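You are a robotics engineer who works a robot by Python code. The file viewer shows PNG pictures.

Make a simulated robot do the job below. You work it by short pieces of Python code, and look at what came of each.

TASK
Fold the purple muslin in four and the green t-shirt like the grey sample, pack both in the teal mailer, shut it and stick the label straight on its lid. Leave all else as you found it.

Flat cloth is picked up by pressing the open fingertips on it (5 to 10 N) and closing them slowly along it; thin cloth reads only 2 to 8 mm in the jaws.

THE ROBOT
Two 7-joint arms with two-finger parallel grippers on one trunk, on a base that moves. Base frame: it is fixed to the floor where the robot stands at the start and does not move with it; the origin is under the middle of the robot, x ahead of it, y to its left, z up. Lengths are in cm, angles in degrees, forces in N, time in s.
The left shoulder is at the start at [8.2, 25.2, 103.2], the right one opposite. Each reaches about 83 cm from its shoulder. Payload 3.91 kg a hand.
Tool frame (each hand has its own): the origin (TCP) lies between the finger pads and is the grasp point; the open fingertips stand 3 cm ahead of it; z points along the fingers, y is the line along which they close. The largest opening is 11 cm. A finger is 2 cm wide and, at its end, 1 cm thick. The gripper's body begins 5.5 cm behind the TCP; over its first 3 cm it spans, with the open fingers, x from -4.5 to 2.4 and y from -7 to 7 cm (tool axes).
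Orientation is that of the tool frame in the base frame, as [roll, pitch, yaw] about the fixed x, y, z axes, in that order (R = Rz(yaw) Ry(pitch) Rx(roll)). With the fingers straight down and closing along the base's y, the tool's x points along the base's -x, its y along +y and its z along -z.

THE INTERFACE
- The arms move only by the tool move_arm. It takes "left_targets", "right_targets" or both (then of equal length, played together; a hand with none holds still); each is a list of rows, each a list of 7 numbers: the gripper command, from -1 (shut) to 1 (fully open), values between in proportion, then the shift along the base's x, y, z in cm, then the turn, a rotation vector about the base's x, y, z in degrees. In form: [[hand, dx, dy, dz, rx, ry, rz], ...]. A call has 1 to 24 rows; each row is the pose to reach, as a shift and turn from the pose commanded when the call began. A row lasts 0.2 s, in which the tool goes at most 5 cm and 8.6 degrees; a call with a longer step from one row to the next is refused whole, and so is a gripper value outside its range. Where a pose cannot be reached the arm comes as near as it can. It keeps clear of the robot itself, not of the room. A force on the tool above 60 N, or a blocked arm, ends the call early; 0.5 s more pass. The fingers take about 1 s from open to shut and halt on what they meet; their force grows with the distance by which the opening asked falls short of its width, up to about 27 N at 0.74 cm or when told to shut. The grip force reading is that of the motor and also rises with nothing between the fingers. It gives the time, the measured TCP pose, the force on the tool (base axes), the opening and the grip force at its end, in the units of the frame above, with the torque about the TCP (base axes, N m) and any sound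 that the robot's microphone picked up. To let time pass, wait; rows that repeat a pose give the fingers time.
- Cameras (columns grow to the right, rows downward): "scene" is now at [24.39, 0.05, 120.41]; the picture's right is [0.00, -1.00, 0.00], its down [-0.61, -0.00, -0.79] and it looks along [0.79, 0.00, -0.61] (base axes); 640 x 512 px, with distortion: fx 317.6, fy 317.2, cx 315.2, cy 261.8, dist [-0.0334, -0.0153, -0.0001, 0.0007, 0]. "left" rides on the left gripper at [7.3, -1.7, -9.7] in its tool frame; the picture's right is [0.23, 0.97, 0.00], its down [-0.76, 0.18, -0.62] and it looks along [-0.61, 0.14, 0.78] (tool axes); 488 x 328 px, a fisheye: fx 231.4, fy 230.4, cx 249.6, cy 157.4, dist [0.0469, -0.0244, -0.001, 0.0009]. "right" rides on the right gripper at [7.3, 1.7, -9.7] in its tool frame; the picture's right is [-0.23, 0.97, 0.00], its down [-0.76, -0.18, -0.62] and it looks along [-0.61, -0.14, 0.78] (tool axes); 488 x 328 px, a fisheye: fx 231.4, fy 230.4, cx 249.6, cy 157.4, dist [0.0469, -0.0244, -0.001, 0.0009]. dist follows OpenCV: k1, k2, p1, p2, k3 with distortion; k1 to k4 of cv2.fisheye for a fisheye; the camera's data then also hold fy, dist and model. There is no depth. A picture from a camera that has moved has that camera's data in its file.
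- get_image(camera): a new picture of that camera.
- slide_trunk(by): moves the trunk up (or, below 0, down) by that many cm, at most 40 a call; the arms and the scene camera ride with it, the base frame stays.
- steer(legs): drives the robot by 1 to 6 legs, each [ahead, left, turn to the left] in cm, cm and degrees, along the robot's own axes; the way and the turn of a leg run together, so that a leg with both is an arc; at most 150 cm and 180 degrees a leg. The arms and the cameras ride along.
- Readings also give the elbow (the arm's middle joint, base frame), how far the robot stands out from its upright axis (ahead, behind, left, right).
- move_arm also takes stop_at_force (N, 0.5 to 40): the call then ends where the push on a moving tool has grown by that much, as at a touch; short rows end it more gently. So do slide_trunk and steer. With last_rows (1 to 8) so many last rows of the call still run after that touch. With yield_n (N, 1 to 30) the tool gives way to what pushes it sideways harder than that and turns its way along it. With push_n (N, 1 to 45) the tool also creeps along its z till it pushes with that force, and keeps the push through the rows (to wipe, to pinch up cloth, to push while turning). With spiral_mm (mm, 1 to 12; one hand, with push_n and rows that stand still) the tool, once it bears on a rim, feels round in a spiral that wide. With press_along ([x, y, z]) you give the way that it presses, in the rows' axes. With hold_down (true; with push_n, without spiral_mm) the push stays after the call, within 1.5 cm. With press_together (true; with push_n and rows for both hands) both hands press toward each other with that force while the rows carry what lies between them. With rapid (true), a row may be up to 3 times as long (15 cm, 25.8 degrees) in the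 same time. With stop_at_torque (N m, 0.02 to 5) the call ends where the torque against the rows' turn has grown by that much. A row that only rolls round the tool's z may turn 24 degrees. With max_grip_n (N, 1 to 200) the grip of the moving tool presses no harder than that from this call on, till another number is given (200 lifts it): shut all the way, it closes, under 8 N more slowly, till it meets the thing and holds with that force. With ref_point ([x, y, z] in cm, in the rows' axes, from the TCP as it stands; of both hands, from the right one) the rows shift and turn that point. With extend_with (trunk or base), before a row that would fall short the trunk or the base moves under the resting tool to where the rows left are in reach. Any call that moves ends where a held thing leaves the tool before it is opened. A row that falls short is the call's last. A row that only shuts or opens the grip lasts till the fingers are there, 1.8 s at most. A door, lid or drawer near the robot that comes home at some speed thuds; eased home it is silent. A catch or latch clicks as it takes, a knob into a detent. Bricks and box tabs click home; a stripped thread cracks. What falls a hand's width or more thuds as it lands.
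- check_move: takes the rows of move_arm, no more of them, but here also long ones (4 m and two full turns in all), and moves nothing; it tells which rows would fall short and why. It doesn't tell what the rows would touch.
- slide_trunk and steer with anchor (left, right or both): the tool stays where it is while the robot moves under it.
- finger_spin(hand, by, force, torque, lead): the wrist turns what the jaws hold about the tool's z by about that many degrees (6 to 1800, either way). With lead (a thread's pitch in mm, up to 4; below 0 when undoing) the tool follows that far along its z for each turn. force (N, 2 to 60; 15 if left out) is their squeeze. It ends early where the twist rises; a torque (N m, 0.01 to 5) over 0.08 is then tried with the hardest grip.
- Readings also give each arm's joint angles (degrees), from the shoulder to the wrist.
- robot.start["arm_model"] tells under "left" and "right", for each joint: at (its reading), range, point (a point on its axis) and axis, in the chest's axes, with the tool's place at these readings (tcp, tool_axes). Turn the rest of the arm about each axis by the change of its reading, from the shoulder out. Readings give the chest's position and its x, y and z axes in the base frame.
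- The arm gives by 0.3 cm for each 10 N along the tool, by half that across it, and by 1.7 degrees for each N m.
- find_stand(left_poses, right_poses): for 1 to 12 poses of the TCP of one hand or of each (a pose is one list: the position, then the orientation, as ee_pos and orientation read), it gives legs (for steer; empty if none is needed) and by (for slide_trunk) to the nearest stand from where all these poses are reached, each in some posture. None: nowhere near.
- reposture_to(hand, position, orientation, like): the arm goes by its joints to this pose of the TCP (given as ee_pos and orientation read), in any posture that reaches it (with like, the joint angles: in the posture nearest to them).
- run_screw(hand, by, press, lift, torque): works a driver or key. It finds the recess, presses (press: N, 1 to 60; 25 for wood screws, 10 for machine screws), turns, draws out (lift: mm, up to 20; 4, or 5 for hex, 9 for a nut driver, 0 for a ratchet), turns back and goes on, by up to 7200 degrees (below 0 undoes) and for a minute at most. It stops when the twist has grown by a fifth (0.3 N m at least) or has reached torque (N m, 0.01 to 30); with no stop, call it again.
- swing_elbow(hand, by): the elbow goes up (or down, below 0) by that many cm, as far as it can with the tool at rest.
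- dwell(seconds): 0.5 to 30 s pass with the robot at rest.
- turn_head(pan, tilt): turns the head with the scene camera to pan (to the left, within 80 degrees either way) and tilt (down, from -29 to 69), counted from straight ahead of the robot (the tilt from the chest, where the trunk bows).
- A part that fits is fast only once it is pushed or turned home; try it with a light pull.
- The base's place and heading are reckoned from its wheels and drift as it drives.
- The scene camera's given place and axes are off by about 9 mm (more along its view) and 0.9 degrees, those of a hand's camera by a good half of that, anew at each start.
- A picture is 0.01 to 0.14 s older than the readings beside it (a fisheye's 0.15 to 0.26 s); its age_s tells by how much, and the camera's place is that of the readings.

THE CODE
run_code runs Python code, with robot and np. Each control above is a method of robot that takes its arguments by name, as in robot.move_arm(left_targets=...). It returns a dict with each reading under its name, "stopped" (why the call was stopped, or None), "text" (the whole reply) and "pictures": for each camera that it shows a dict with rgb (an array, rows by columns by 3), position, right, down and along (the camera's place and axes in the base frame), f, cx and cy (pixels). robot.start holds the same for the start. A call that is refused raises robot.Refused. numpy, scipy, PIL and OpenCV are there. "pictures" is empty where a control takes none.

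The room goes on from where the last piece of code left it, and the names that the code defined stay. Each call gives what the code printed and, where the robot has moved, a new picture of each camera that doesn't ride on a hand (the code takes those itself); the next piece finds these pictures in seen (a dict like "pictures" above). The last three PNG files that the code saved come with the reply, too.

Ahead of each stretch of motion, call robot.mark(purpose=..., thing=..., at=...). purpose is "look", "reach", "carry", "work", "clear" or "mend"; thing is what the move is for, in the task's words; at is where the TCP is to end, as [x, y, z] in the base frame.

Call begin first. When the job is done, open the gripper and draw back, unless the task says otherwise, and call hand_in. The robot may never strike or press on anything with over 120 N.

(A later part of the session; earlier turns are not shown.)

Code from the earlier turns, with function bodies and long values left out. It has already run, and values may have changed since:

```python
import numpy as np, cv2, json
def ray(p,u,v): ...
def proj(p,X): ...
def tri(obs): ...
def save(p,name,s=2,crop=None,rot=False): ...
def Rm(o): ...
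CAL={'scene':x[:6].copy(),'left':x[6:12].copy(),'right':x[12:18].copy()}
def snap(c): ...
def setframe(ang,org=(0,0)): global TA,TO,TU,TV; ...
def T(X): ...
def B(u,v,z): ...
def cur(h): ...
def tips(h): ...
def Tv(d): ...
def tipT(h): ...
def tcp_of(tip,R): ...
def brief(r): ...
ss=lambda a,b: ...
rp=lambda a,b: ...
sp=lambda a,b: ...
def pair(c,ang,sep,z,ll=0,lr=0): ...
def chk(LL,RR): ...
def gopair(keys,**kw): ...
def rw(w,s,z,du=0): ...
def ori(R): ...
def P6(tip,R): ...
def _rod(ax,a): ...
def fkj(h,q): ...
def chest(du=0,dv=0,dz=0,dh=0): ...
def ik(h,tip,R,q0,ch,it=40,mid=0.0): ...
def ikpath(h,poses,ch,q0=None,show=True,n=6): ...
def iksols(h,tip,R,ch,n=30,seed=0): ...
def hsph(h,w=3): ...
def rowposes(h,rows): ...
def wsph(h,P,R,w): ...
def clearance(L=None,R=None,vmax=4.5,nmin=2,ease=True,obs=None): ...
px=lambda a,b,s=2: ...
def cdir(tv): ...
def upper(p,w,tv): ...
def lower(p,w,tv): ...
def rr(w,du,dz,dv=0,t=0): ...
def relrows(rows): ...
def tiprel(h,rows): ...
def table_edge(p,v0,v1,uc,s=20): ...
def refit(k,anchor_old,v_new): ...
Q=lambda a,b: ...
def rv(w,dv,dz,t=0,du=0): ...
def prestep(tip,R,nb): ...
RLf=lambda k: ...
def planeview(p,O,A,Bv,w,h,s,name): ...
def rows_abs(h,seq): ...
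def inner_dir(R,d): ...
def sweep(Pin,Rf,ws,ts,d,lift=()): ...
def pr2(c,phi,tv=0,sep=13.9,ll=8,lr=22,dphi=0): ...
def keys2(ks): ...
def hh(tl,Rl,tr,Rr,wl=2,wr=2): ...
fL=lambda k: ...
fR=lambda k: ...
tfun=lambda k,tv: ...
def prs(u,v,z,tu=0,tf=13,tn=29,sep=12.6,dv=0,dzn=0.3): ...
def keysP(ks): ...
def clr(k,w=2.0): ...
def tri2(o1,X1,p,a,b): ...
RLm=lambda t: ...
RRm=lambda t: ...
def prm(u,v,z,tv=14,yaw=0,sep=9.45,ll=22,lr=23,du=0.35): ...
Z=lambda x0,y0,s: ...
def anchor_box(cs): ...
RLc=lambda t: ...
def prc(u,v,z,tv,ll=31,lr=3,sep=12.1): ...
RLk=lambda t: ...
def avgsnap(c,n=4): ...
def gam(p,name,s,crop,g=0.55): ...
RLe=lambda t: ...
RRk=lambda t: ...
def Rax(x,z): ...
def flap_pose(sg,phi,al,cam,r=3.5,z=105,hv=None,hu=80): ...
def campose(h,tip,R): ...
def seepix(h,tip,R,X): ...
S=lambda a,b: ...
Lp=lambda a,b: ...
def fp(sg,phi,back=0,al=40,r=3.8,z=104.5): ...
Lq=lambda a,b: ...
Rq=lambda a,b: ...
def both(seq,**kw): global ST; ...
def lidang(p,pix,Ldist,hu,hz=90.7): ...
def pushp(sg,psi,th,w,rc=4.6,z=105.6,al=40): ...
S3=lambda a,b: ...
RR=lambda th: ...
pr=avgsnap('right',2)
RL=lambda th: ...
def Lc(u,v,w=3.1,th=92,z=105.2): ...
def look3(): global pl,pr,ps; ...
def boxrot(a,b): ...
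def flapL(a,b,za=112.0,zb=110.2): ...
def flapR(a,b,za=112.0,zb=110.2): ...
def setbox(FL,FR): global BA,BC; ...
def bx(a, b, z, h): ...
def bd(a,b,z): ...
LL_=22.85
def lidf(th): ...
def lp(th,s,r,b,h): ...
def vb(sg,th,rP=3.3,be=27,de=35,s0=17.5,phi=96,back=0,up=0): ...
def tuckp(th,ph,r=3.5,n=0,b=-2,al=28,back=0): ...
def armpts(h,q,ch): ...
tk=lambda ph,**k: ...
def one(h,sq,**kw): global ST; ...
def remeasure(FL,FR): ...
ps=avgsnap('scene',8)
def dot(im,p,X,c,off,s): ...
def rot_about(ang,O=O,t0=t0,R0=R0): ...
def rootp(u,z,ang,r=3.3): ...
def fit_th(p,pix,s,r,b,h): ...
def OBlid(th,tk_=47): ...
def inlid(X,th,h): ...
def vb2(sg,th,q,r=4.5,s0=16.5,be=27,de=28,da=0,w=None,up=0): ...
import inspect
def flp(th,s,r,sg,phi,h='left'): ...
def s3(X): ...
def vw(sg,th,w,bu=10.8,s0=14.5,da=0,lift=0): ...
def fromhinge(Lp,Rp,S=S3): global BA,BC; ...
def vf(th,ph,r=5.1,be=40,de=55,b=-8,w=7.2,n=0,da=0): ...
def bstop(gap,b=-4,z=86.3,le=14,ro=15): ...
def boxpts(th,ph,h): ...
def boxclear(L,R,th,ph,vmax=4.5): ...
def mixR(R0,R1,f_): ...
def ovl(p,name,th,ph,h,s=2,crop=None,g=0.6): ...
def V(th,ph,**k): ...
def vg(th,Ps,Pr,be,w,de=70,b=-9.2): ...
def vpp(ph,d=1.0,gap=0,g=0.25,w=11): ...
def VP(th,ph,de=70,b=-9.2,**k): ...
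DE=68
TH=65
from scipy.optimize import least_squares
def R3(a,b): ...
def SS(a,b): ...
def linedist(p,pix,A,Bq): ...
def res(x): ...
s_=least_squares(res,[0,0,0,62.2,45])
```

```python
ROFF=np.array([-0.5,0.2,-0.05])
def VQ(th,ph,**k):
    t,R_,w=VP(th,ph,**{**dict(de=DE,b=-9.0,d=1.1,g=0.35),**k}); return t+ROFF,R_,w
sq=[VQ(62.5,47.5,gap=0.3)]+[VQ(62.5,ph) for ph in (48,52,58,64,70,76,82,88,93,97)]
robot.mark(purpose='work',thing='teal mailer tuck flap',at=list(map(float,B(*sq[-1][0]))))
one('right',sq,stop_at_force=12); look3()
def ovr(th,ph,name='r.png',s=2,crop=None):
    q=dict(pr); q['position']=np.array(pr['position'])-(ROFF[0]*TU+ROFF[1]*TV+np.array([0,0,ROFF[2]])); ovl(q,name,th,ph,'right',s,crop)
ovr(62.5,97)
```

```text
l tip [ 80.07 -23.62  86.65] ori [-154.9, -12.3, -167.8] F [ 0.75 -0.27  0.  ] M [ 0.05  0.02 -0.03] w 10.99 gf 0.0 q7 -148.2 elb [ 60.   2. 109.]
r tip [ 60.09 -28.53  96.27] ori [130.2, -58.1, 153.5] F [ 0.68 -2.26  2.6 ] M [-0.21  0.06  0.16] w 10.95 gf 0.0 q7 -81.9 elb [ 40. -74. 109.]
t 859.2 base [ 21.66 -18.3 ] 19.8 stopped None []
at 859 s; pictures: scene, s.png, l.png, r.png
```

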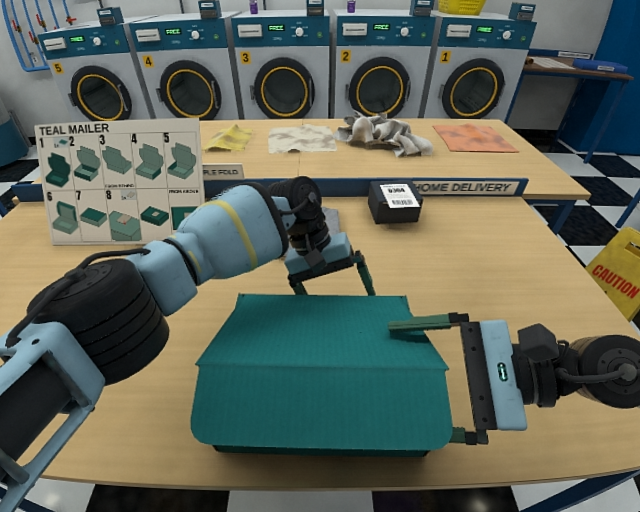

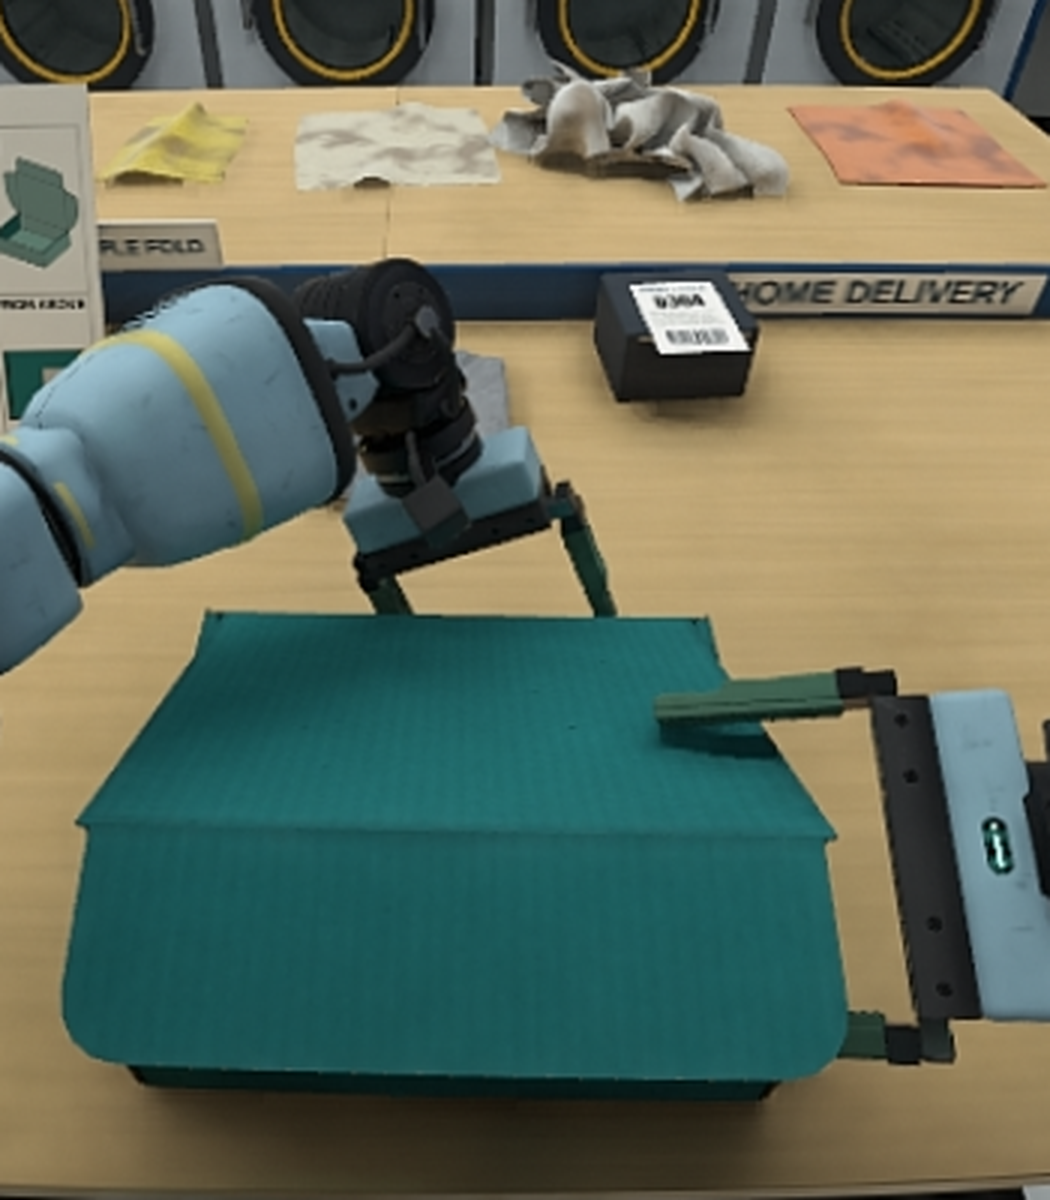

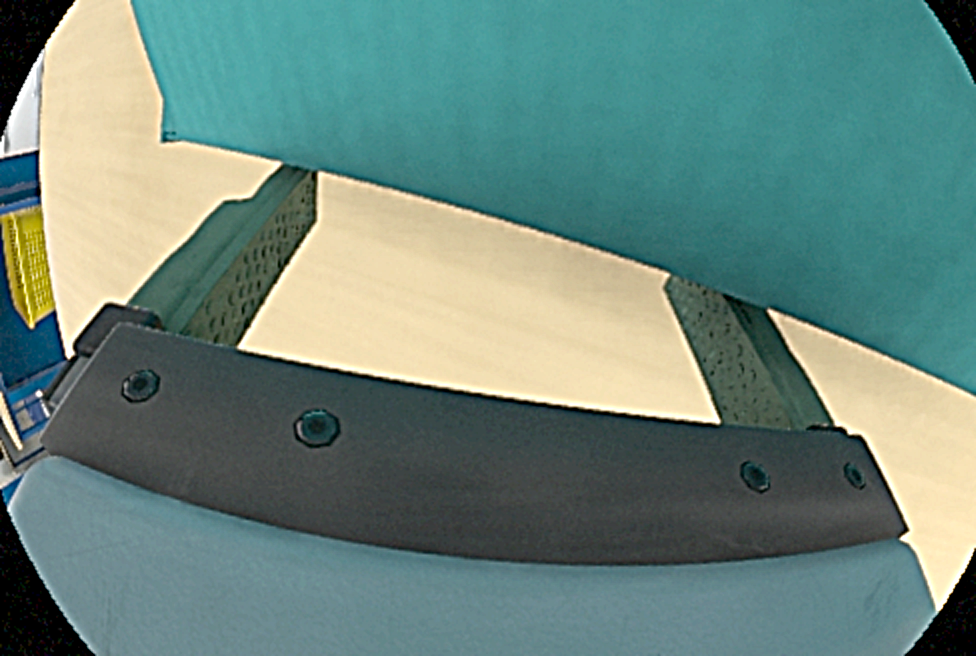

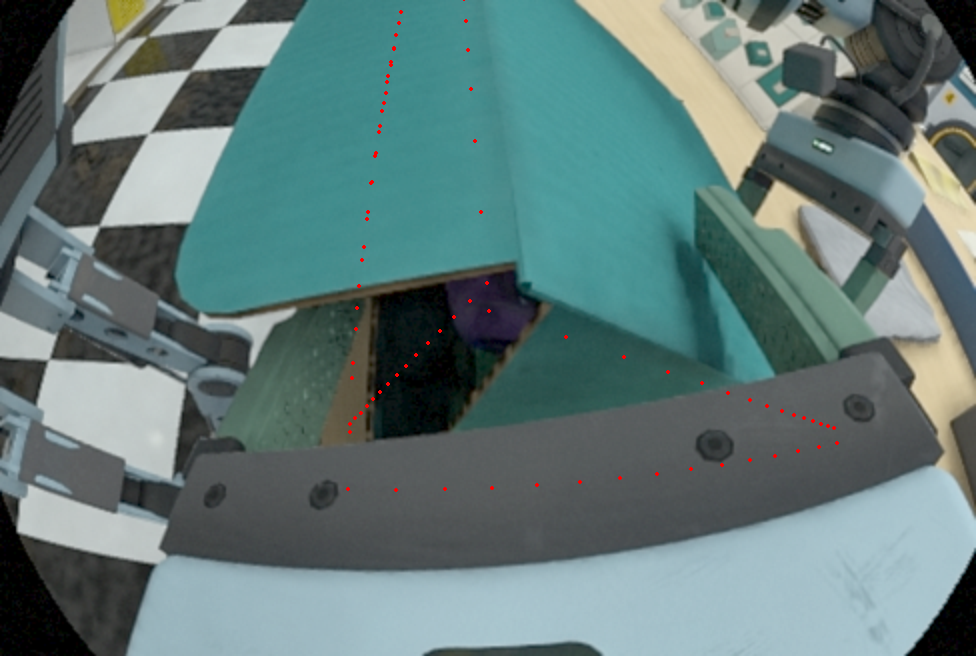

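```python
prB=pr; psB=ps
print([inlid(T(x)-ROFF,62.3,'right') for x in tips('right')])
for x in tips('right'): print(((proj(ps,x+0.7*TV)[0]+0.5-[170,90])*3).round(0),((proj(pr,x)[0]+0.5)*2).round(0))
print(T(pr['position']),pr['raw']['position'],pr['position'],CAL['right'])
save(ps,'a.png',8,(370,300,500,460)); gam(pr,'b.png',3,(60,0,420,240),g=0.6)
```

```text
[array([22.68,  7.1 , -8.31]), array([21.22,  8.25, -9.05]), array([15.86, -1.47, -8.28]), array([14.41, -0.32, -9.03])]
[ 665. 1014.] [345. 260.]
[ 675. 1011.] [369. 309.]
[647. 725.] [695. 190.]
[656. 734.] [695. 247.]
[ 56.3  -37.14 106.86] [ 64.   -18.17 107.51] [ 63.36 -17.97 106.86] [-0.7  -0.03  0.62  0.2   0.22  0.06]
at 859 s; pictures: a.png, b.png
```

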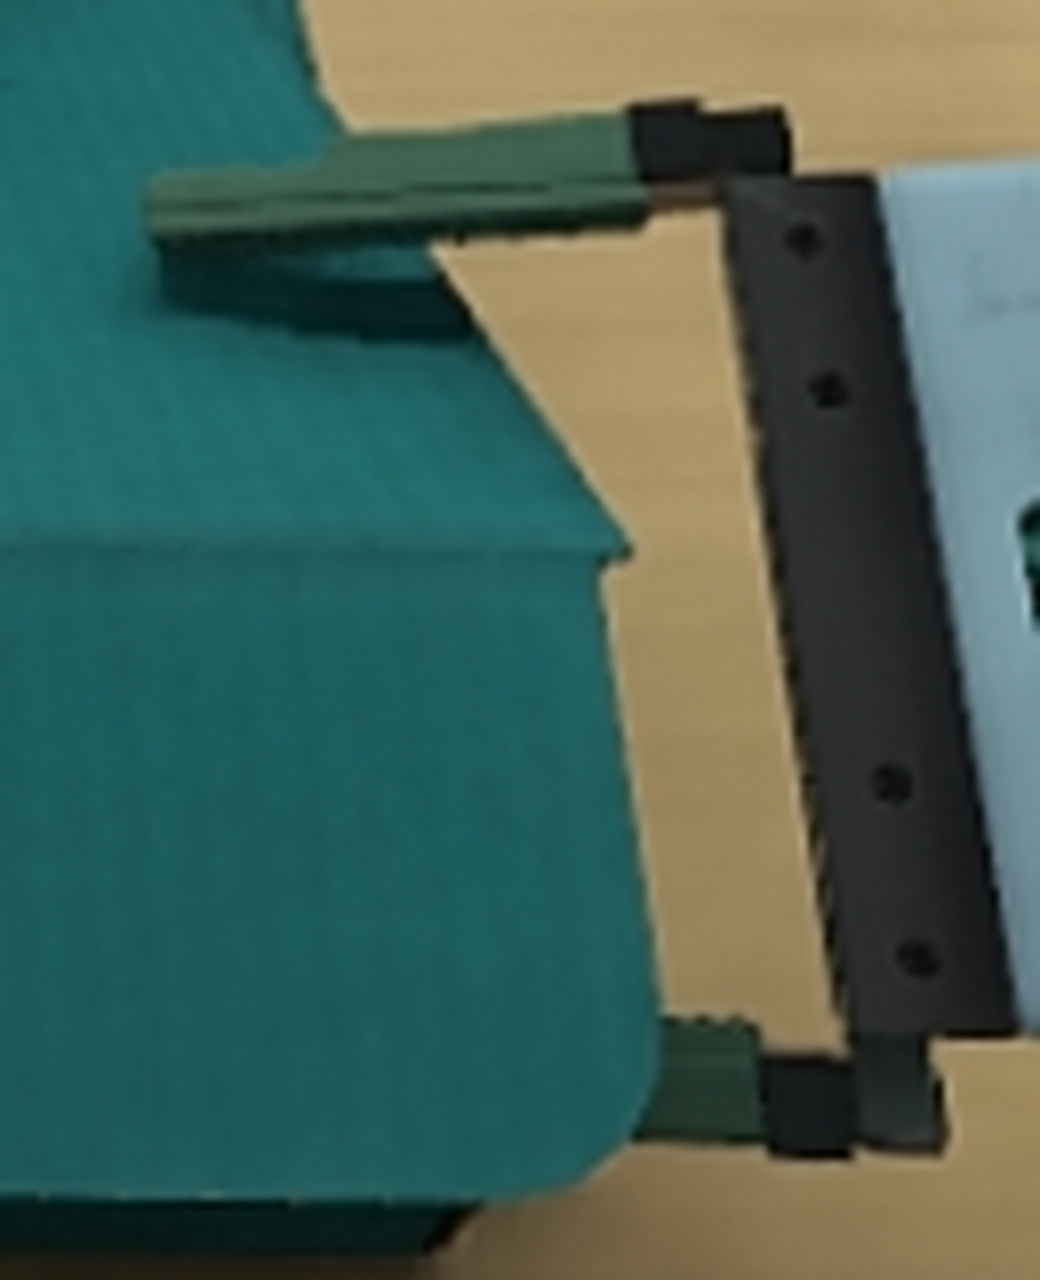

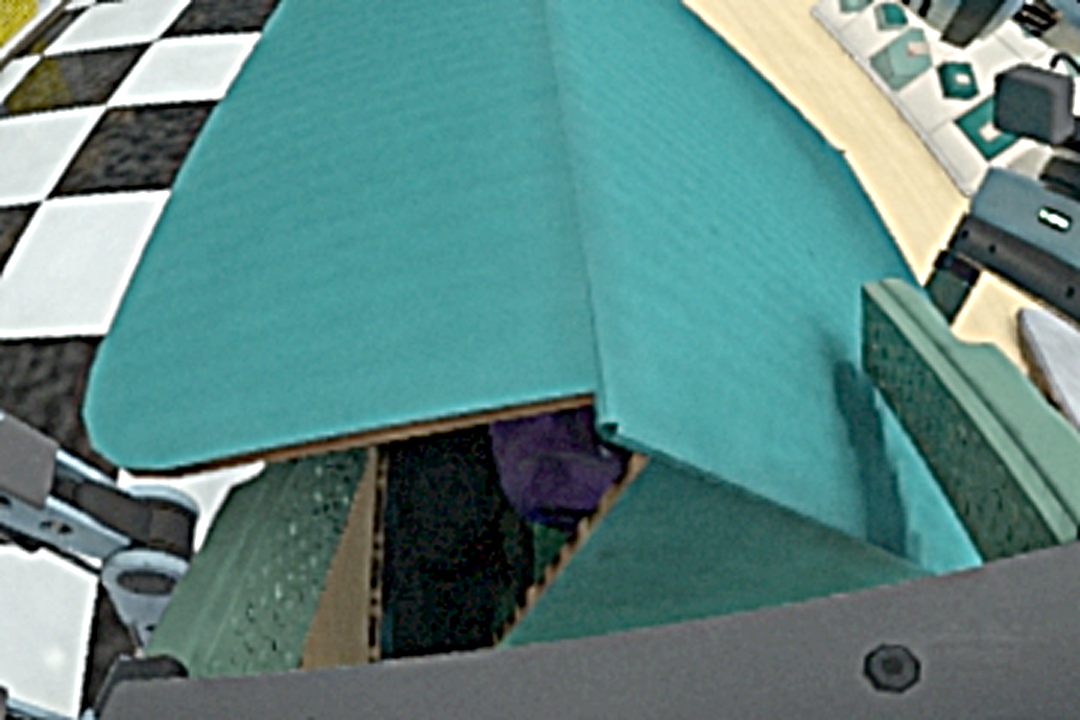

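```python
RA=Rm([150.7,-64.7,135.0]); PA=B(*tcp_of([55.58,-28.86,100.5],RA))
Pn,Rn_=cur('right'); D=RA@Rn_.T
prA=dict(prB); prA['position']=PA+D@(np.array(prB['position'])-Pn)
for k in('right','down','along'): prA[k]=D@np.array(prB[k])
print(T(prA['position']))
def Bb(a,b): return np.array([a/3+60-0.5,b/3-0.5])
X,e=tri([(prA,*R3(575,494)),(prB,*Bb(612,430))]); print('lid corner, hand views',T(X),e,inlid(T(X),62.3,'right'))
X,e=tri([(prA,*R3(567,474)),(prB,*Bb(594,393))]); print('tuck root corner',T(X),e,inlid(T(X),62.3,'right'))
X,e=tri([(prA,*R3(212,512)),(prB,*Bb(92,448))]); print('tuck round corner',T(X),e,inlid(T(X),62.3,'right'))
def res(x):
    u,z,t=x; A=np.array([u,-30,z]); Bq=A+np.array([np.sin(np.radians(1.4)),1,0])
    return [linedist(prA,R3(*p_),A,Bq) for p_ in((240,10),(215,210),(200,420))]+[linedist(prB,Bb(*p_),A,Bq) for p_ in((270,10),(172,188),(103,338))]
s_=least_squares(res,[51,99,0]); print(s_.x.round(2),np.round(res(s_.x),2),inlid([s_.x[0],-30,s_.x[1]],62.3,'right'))
print(lp(62.3,LL_,0,-13.6,'right'),lp(62.3,LL_,0,-10,'right')+7.6*lidf(62.3+46)[0])
```

```text
[ 53.96 -37.41 111.68]
lid corner, hand views [ 57.89 -33.38 101.32] [0.38, 0.38] [ 23.16   0.16 -13.39]
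tuck root corner [ 57.77 -33.02 101.42] [0.35, 0.35] [ 23.32   0.13 -13.03]
tuck round corner [ 50.62 -31.04  97.02] [0.18, 0.18] [ 27.64   7.37 -11.23]
[50.16 97.02  0.  ] [ 0.02  0.   -0.02  0.05 -0.06  0.01] [ 28.07   7.6  -10.2 ]
[ 58.23 -33.6  101.32] [ 51.11 -29.82  98.94]
at 859 s; pictures: none, as the robot has not moved
```

```python
ROFF=np.array([-0.25,0.25,-0.1]); DE=66; TH=62.1
sq=[VQ(TH,86,g=0.8,gap=0.3),VQ(TH,72,g=0.9,gap=0.6),VQ(TH,59,g=0.9,gap=1.0),VQ(TH,50,g=0.9,gap=1.3),VQ(TH,45.5,g=0.9,gap=1.3,d=0.9),VQ(TH,45.5,g=0.8,gap=0.6,d=0.8),VQ(TH,45.5,g=0.8,gap=0.0,d=0.8),VQ(TH,45.5,g=0.8,gap=-0.35,d=0.8),VQ(TH,45.5,g=0.8,gap=-0.45,d=0.8)]
robot.mark(purpose='mend',thing='teal mailer tuck flap',at=list(map(float,B(*sq[-1][0]))))
one('right',sq); look3(); ovr(TH,45.5,s=3,crop=(120,20,440,260)); save(ps,'a.png',8,(370,300,520,490))
print([inlid(T(x)-ROFF,TH,'right') for x in tips('right')])
```

```text
right hand would fall short: row 4 (row 4: joint 4 at its end (1 is at the shoulder); short by 0.8 cm and 3.0 degrees; another posture of the arm reaches the last pose; with extend_with the robot looks for a place from which the rows are in reach)
[array([22.9 ,  7.25, -8.36]), array([21.44,  8.4 , -9.11]), array([16.11, -1.34, -8.34]), array([14.65, -0.19, -9.08])]
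at 859 s; pictures: scene, l.png, r.png, a.png
```

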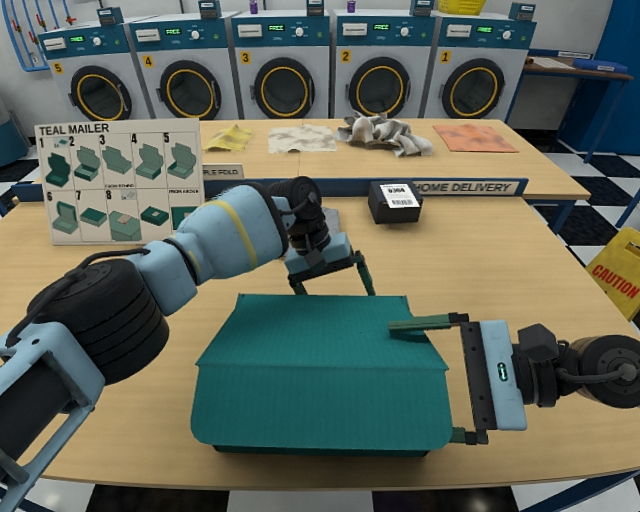

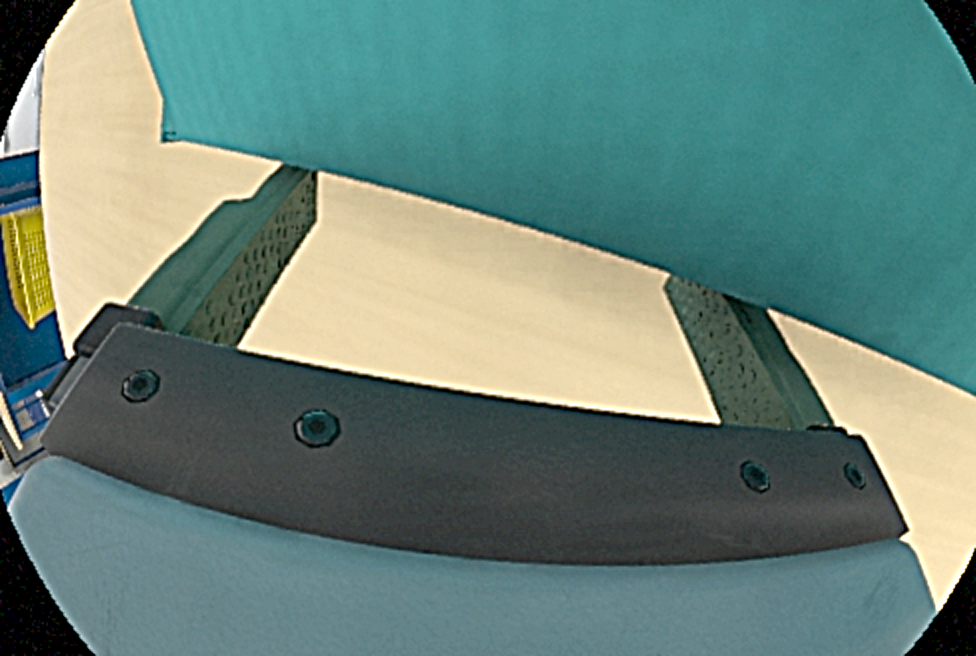

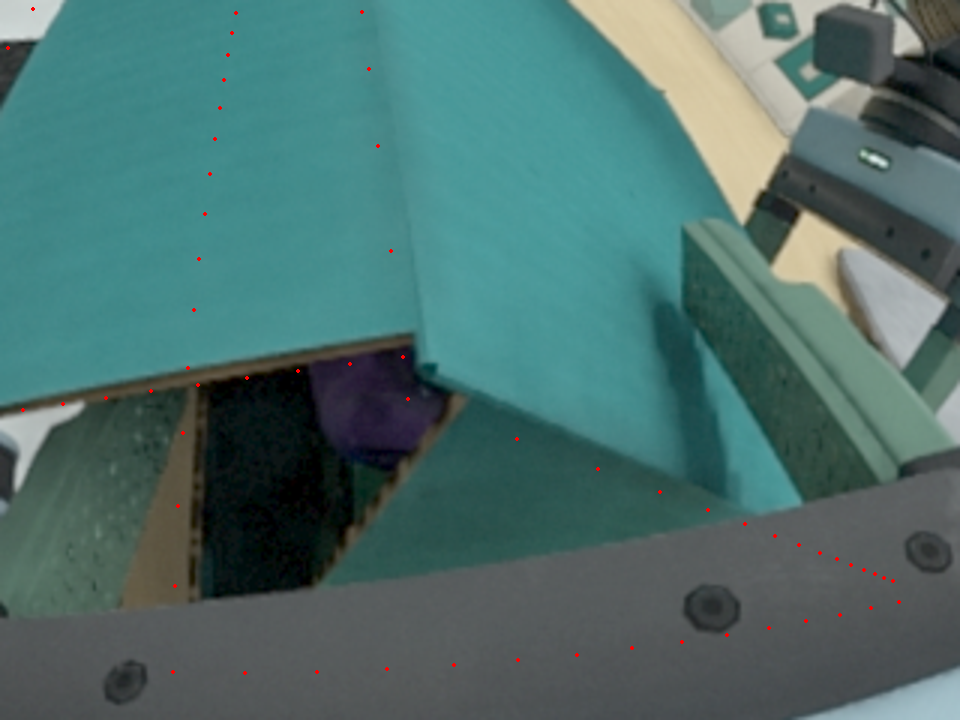

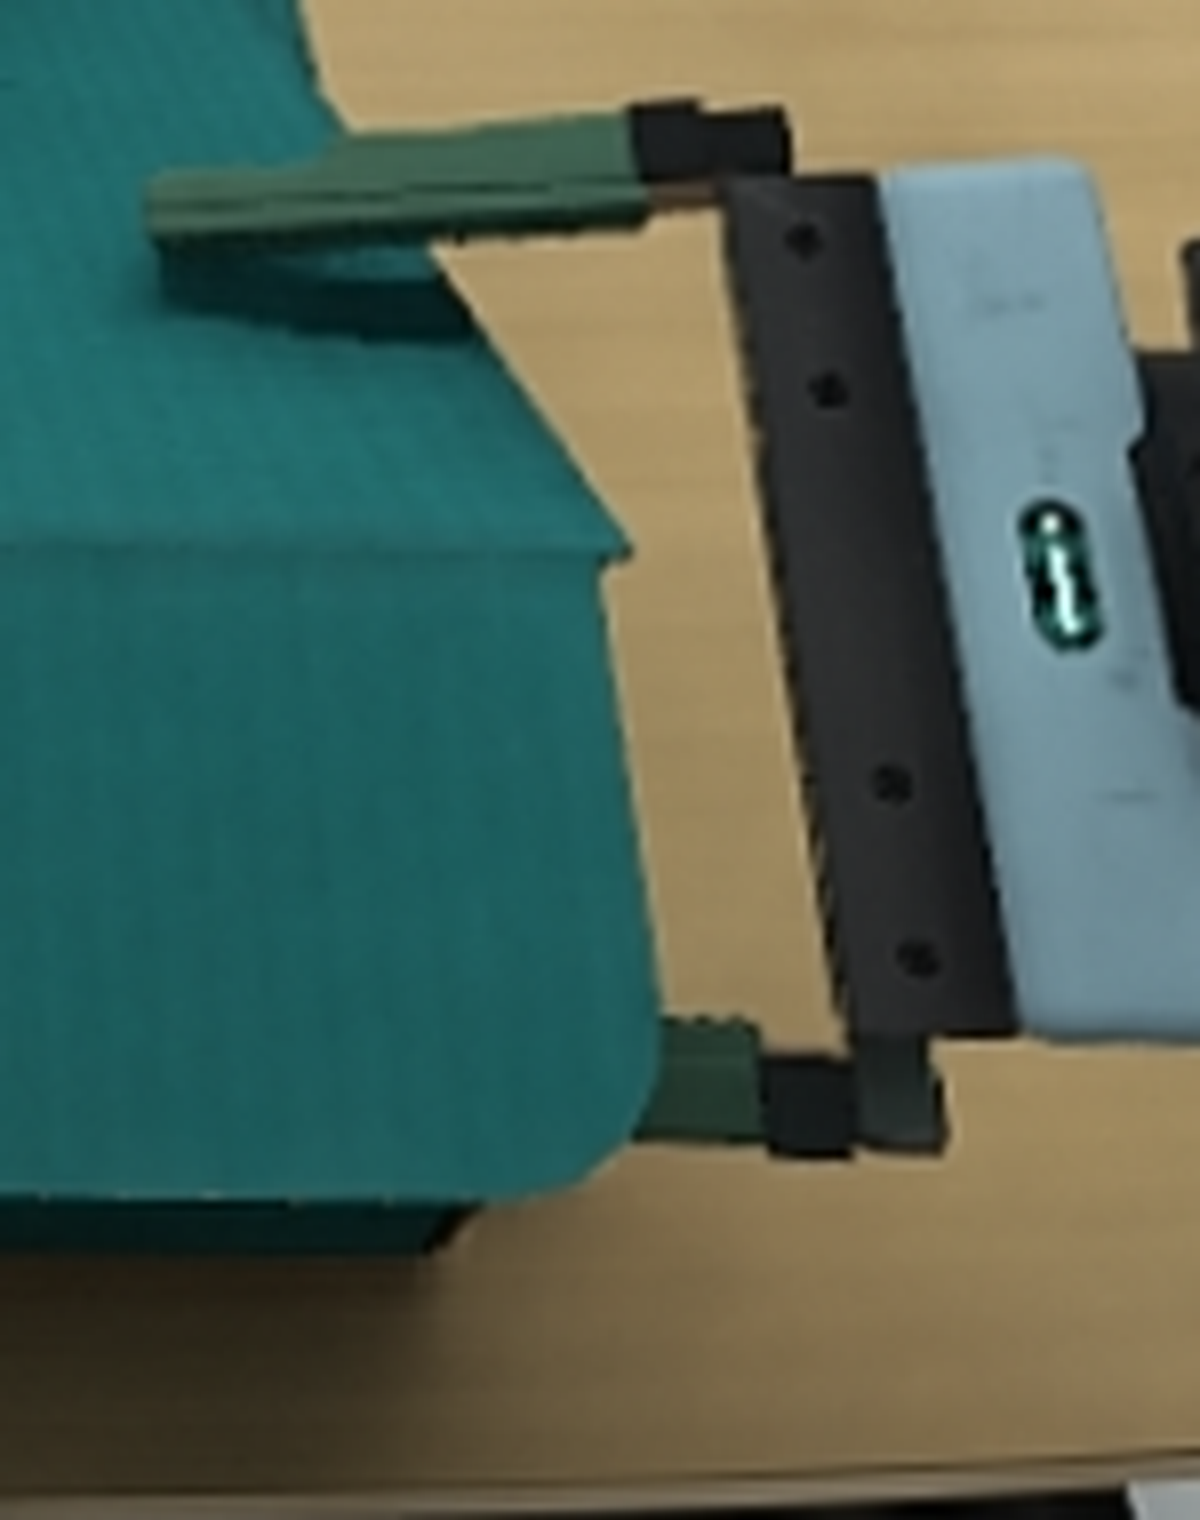

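```python
DE=71
sq=[VQ(TH,86,g=0.8,gap=0.3),VQ(TH,72,g=0.9,gap=0.6),VQ(TH,59,g=0.9,gap=0.9),VQ(TH,50,g=0.9,gap=1.1),VQ(TH,45.5,g=0.9,gap=1.1,d=0.9),VQ(TH,45.5,g=0.8,gap=0.6,d=0.8),VQ(TH,45.5,g=0.8,gap=0.0,d=0.8),VQ(TH,45.5,g=0.8,gap=-0.35,d=0.8),VQ(TH,45.5,g=0.8,gap=-0.45,d=0.8)]
robot.mark(purpose='mend',thing='teal mailer tuck flap',at=list(map(float,B(*sq[-1][0]))))
if one('right',sq):
    look3(); ovr(TH,45.5,s=3,crop=(120,20,440,260)); save(ps,'a.png',8,(370,300,520,490))
    print([inlid(T(x)-ROFF,TH,'right') for x in tips('right')])
```

```text
l tip [ 80.06 -23.62  86.66] ori [-154.9, -12.3, -167.8] F [ 0.34 -0.23  0.2 ] M [ 0.05  0.01 -0.04] w 10.99 gf 0.0 q7 -148.1 elb [ 60.   2. 109.]
r tip [ 56.75 -28.37 100.11] ori [156.2, -69.3, 130.7] F [ 0.21 -2.09  3.  ] M [-0.29  0.03  0.07] w 10.95 gf 0.4 q7 -69.7 elb [ 39. -75. 111.]
t 861.2 base [ 21.66 -18.3 ] 19.8 stopped None []
[array([28.51,  4.16, -8.33]), array([27.39,  5.69, -8.98]), array([19.66, -2.29, -8.32]), array([18.55, -0.77, -8.97])]
at 861 s; pictures: scene, l.png, r.png, a.png
```

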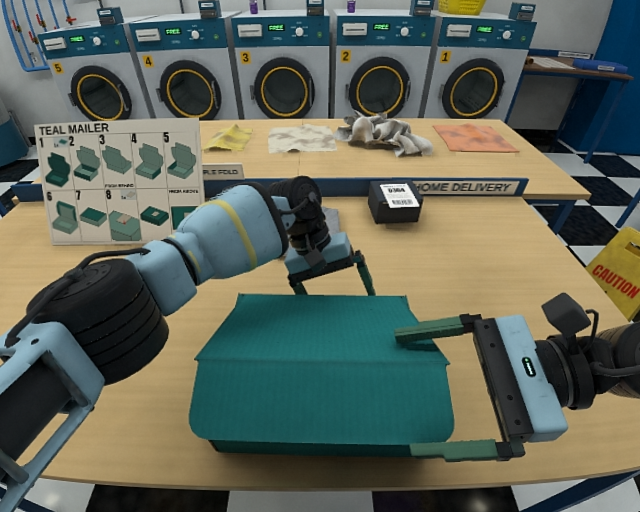

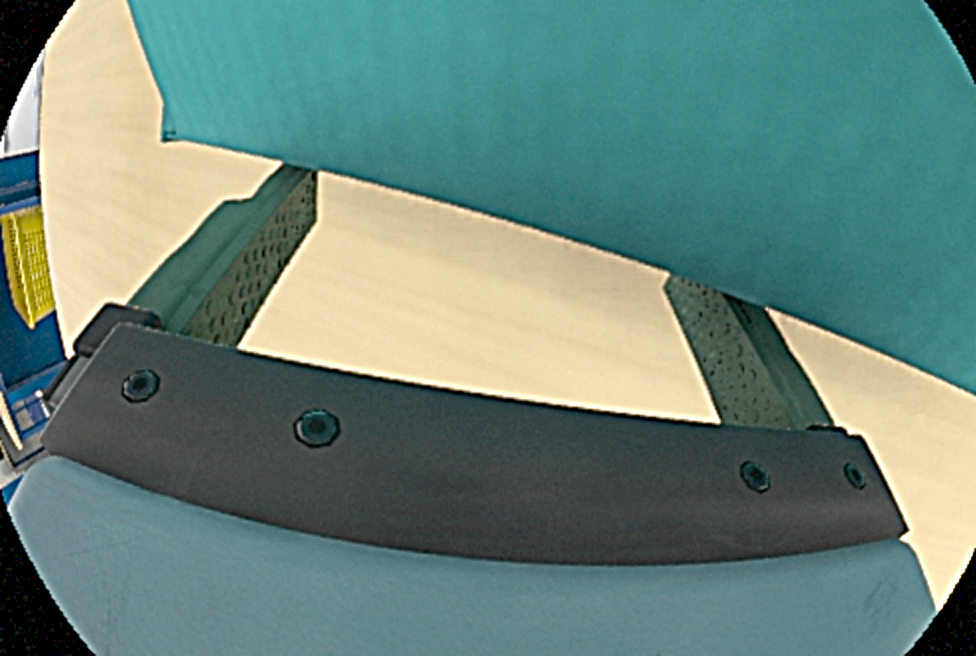

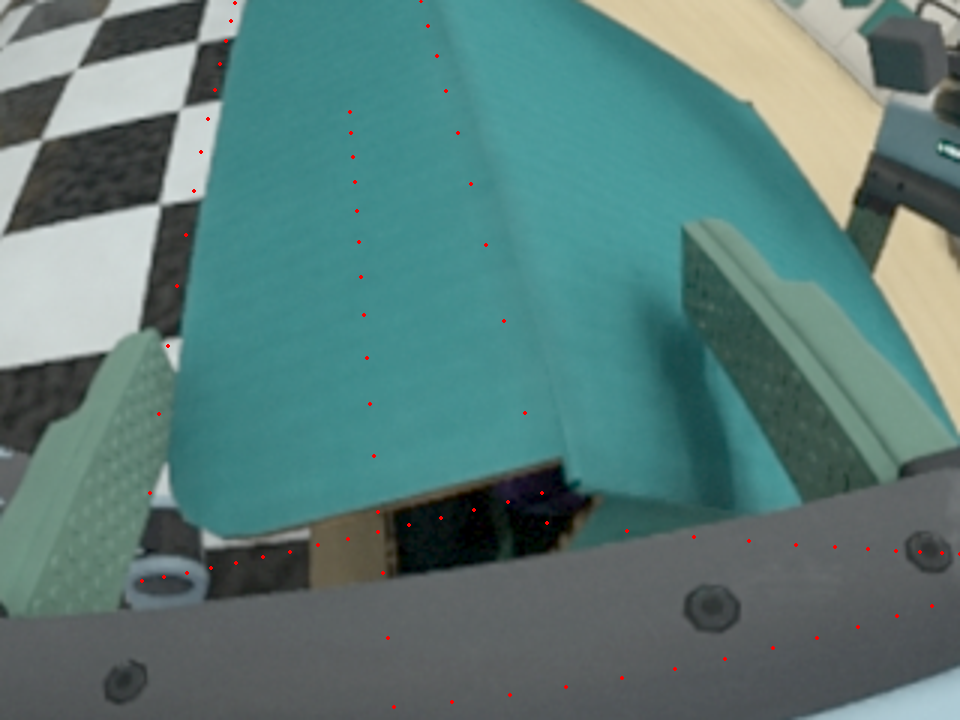

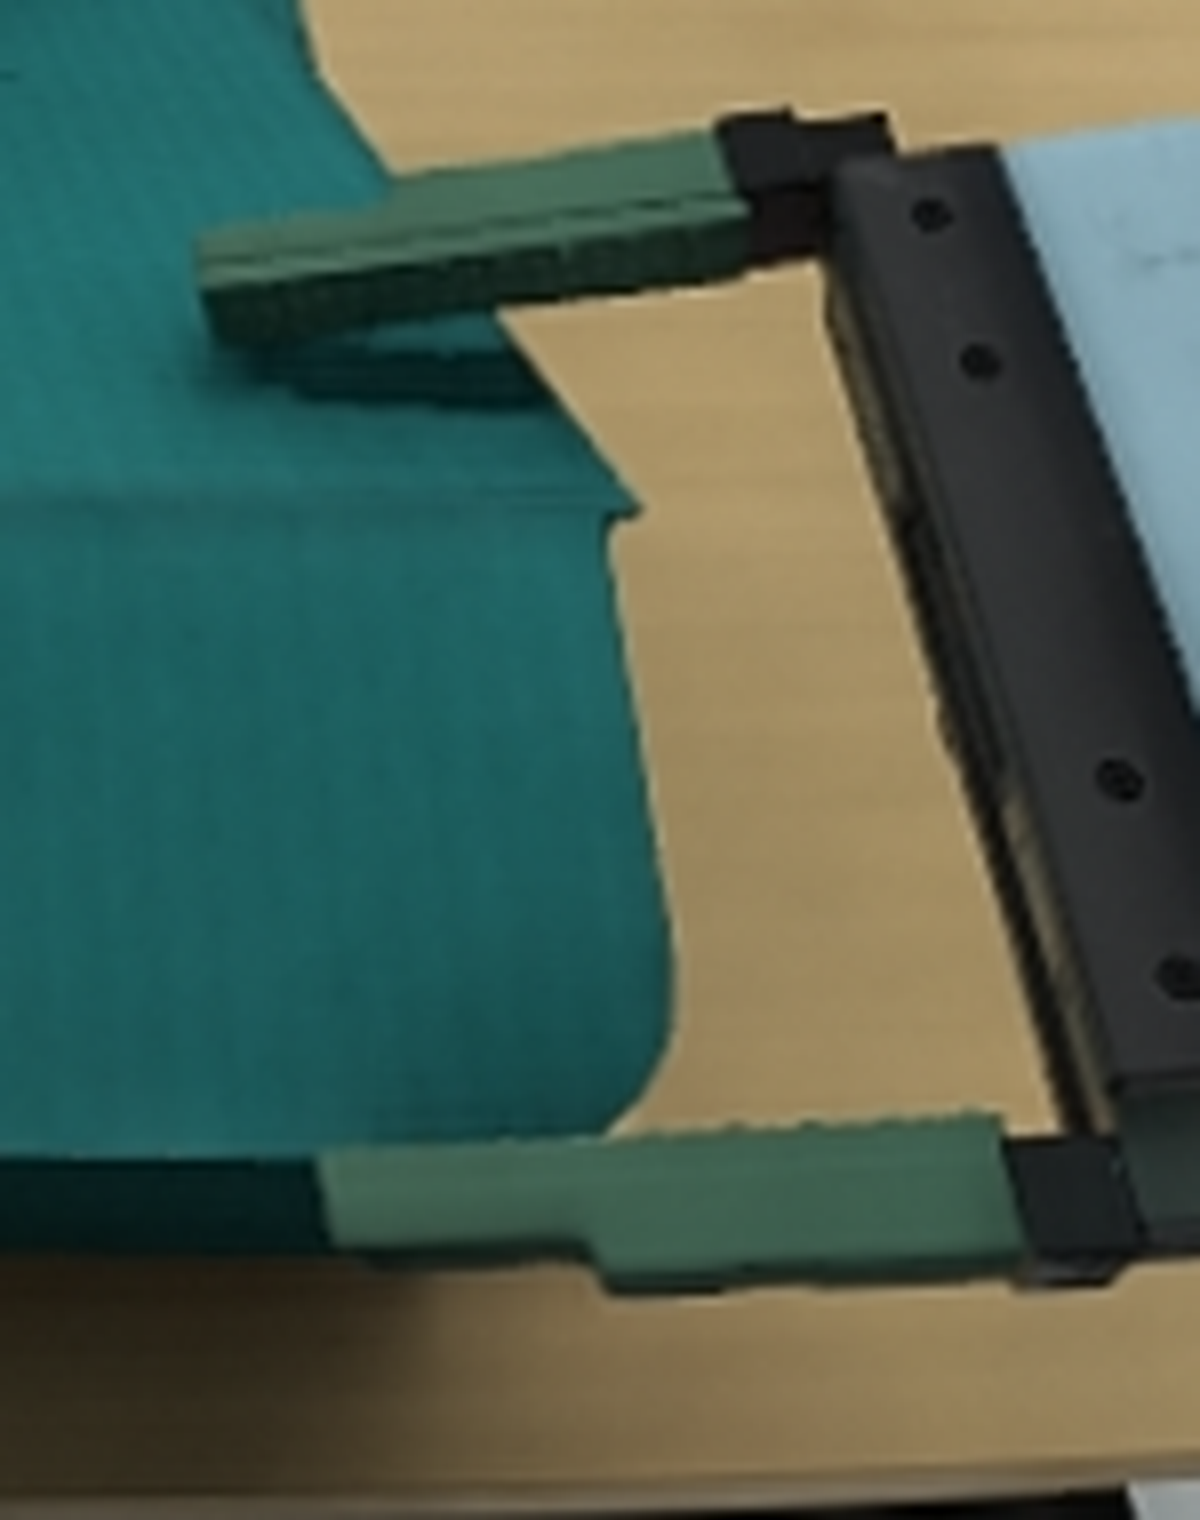

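```python
TH=fit_th(ps,np.array([370+641/8-0.5,300+511/8-0.5]),22.85,0,-13.6,'left')[0]; print(TH)
print([inlid(T(x)-ROFF,TH,'right') for x in tips('right')],[np.round(vpp(p_,d=0.75,g=0.2),2) for p_ in(48,50,52,54)])
sq=[VQ(60.3+i*0.2,ph,d=0.8,g=0.35,gap=-0.1) for i,ph in enumerate((54,58,62,66,70,74,78,80))]
print(tipT('right'),sq[0][0])
robot.mark(purpose='work',thing='teal mailer tuck flap',at=list(map(float,B(*sq[-1][0]))))
if one('right',sq,stop_at_force=12):
    look3(); ovr(61.7,80,s=3,crop=(120,20,440,260)); save(ps,'a.png',4,(170,270,520,490))
```

```text
60.2
[array([28.35,  5.1 , -8.33]), array([27.19,  6.59, -8.98]), array([19.73, -1.64, -8.32]), array([18.56, -0.15, -8.97])] [array([27.61,  6.16, 54.68, 11.  ]), array([27.4 ,  6.33, 53.59, 11.  ]), array([27.19,  6.49, 52.53, 11.  ]), array([26.97,  6.65, 51.5 , 11.  ])]
[ 56.75 -28.37 100.11] [ 56.99 -28.4  100.01]
l tip [ 80.18 -23.61  86.69] ori [-154.9, -12.2, -167.3] F [ 4.9  -0.26  0.  ] M [ 0.03 -0.04  0.18] w 10.99 gf 0.0 q7 -147.7 elb [ 60.   2. 109.]
r tip [ 58.31 -28.36  97.93] ori [128.4, -61.8, 156.2] F [-6.07 -4.2   9.1 ] M [-0.2  -0.49  0.31] w 10.99 gf 2.2 q7 -86.3 elb [ 39. -75. 109.]
t 863.3 base [ 21.66 -18.31] 19.8 stopped None []
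at 863 s; pictures: scene, l.png, r.png, a.png
```

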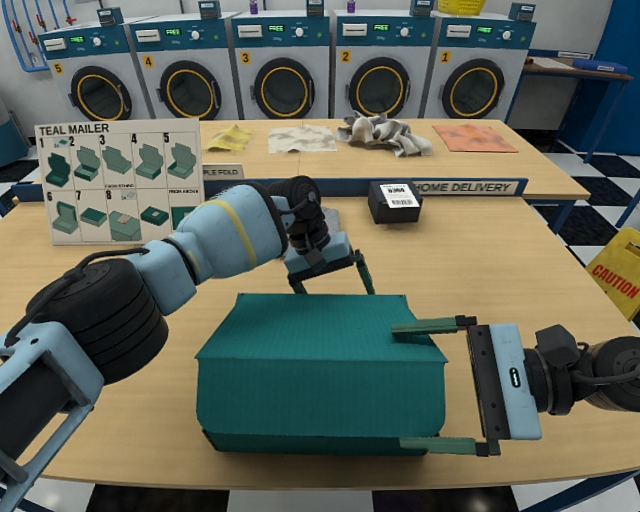

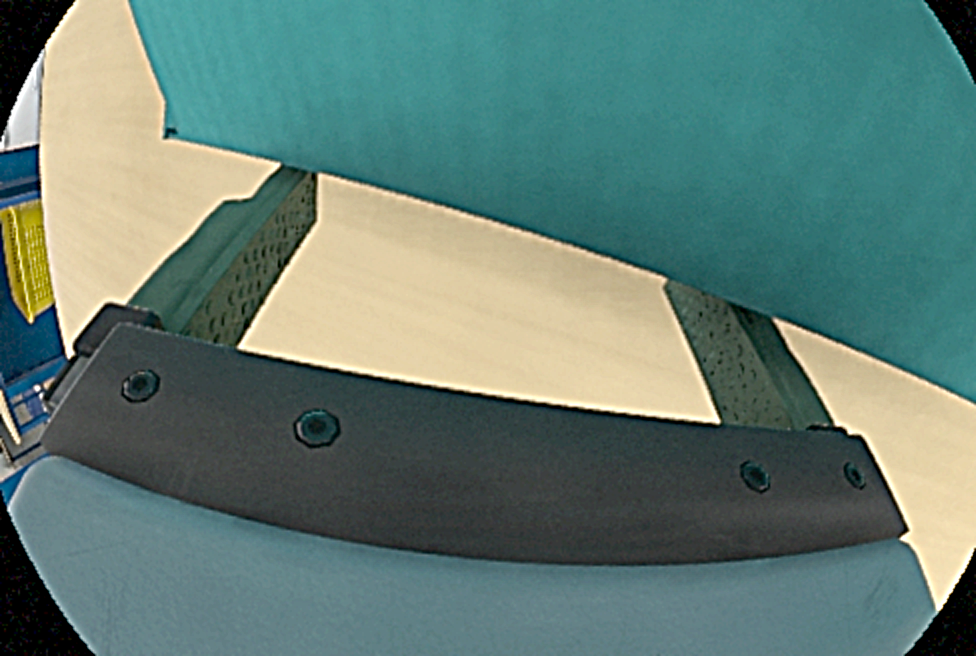

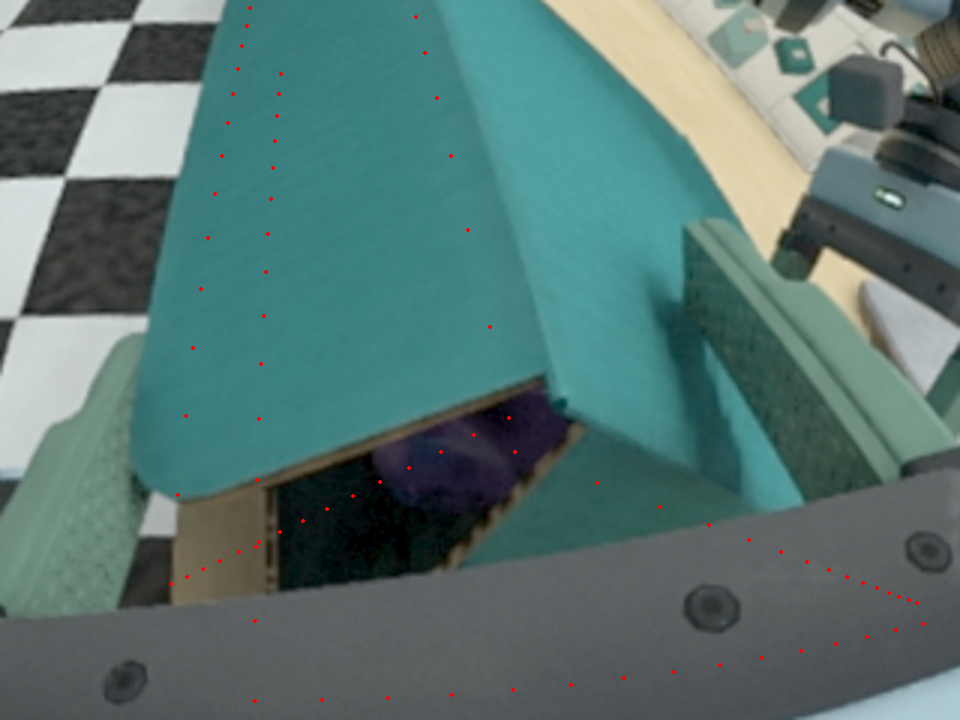

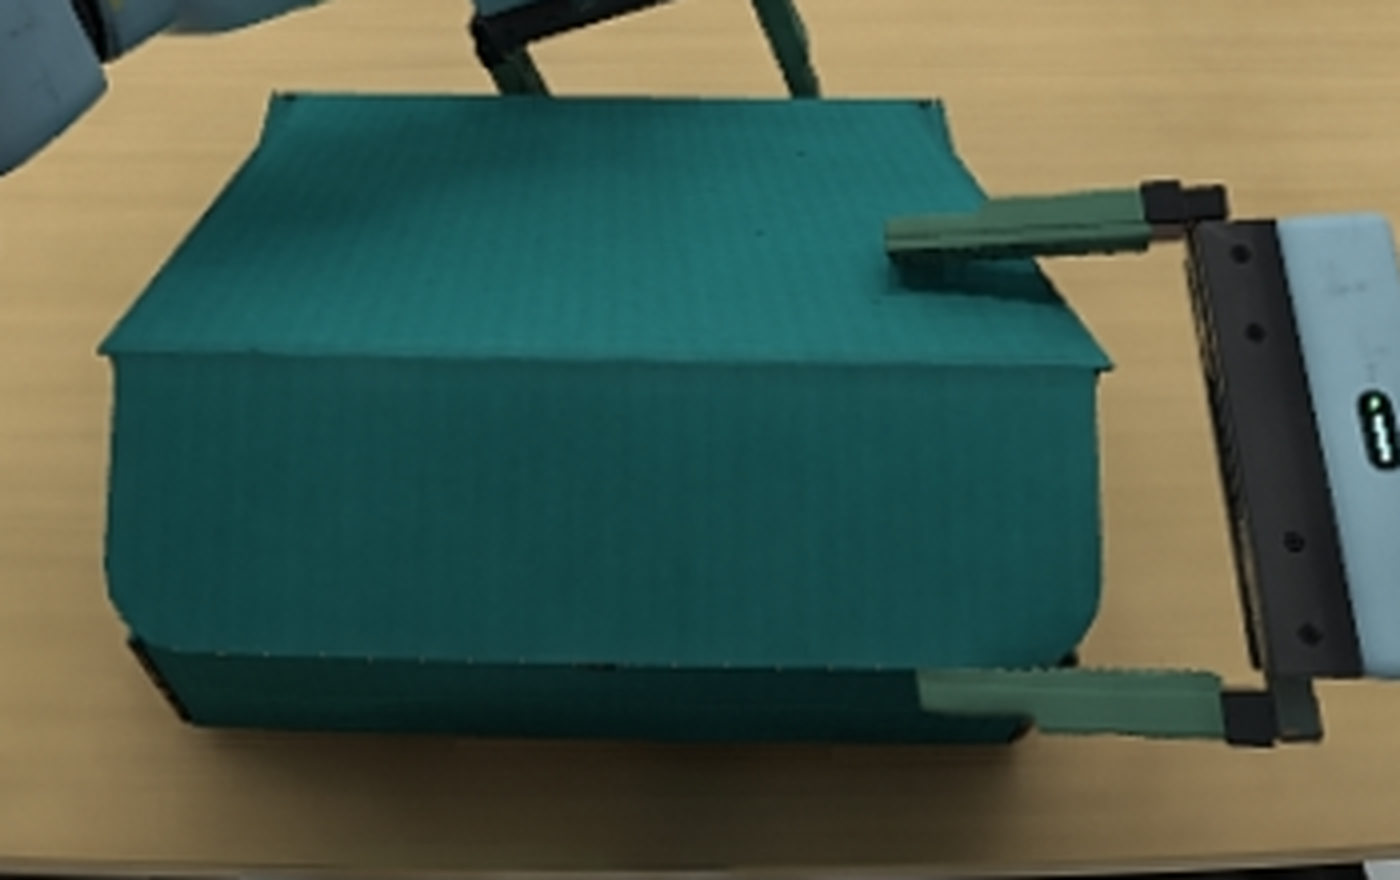

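```python
def S4(a,b): return np.array([a/4+170-0.5,b/4+270-0.5])
fromhinge((273,93),(943,101),S4)
print(fit_th(ps,S4(98,351),22.85,0,13.6,'left'),fit_th(ps,S4(1113,368),22.85,0,-13.6,'left'))
TH=fit_th(ps,S4(1113,368),22.85,0,-13.6,'left')[0]
def s4(X): return ((proj(ps,B(*X))[0]+0.5-[170,270])*4).round(0)
for ph in (70,74,78,82): print(ph,s4(lp(TH,LL_,0,10,'left')+7.6*lidf(TH+ph)[0]),s4(lp(TH,LL_,0,-10,'left')+7.6*lidf(TH+ph)[0]),np.round([LL_+7.6*np.cos(np.radians(ph)),7.6*np.sin(np.radians(ph))],2))
print([inlid(T(x)-ROFF,TH,'right') for x in tips('right')],[s4(T(x)-ROFF+[0,0.7,0]) for x in tips('right')])
gam(pr,'b.png',6,(110,90,250,230),g=0.7); gam(ps,'a.png',10,(385,410,475,470),g=0.6); ovr(TH,76,s=3,crop=(120,20,440,260))
```

```text
[[ 78.97  -4.92  90.7 ]
 [ 78.39 -34.51  90.7 ]] width 29.59
box centre [ 67.23 -19.49] rot -1.1
(np.float64(60.0), np.float64(0.4)) (np.float64(60.0), np.float64(0.2))
70 [220. 648.] [983. 663.] [25.45  7.14]
74 [226. 639.] [977. 655.] [24.94  7.31]
78 [232. 630.] [972. 645.] [24.43  7.43]
82 [237. 619.] [966. 634.] [23.91  7.53]
[array([25.23,  7.43, -8.24]), array([23.74,  8.61, -8.87]), array([18.42, -1.2 , -8.3 ]), array([16.93, -0.02, -8.94])] [array([913., 666.]), array([921., 662.]), array([883., 252.]), array([891., 267.])]
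at 863 s; pictures: b.png, a.png, r.png
```

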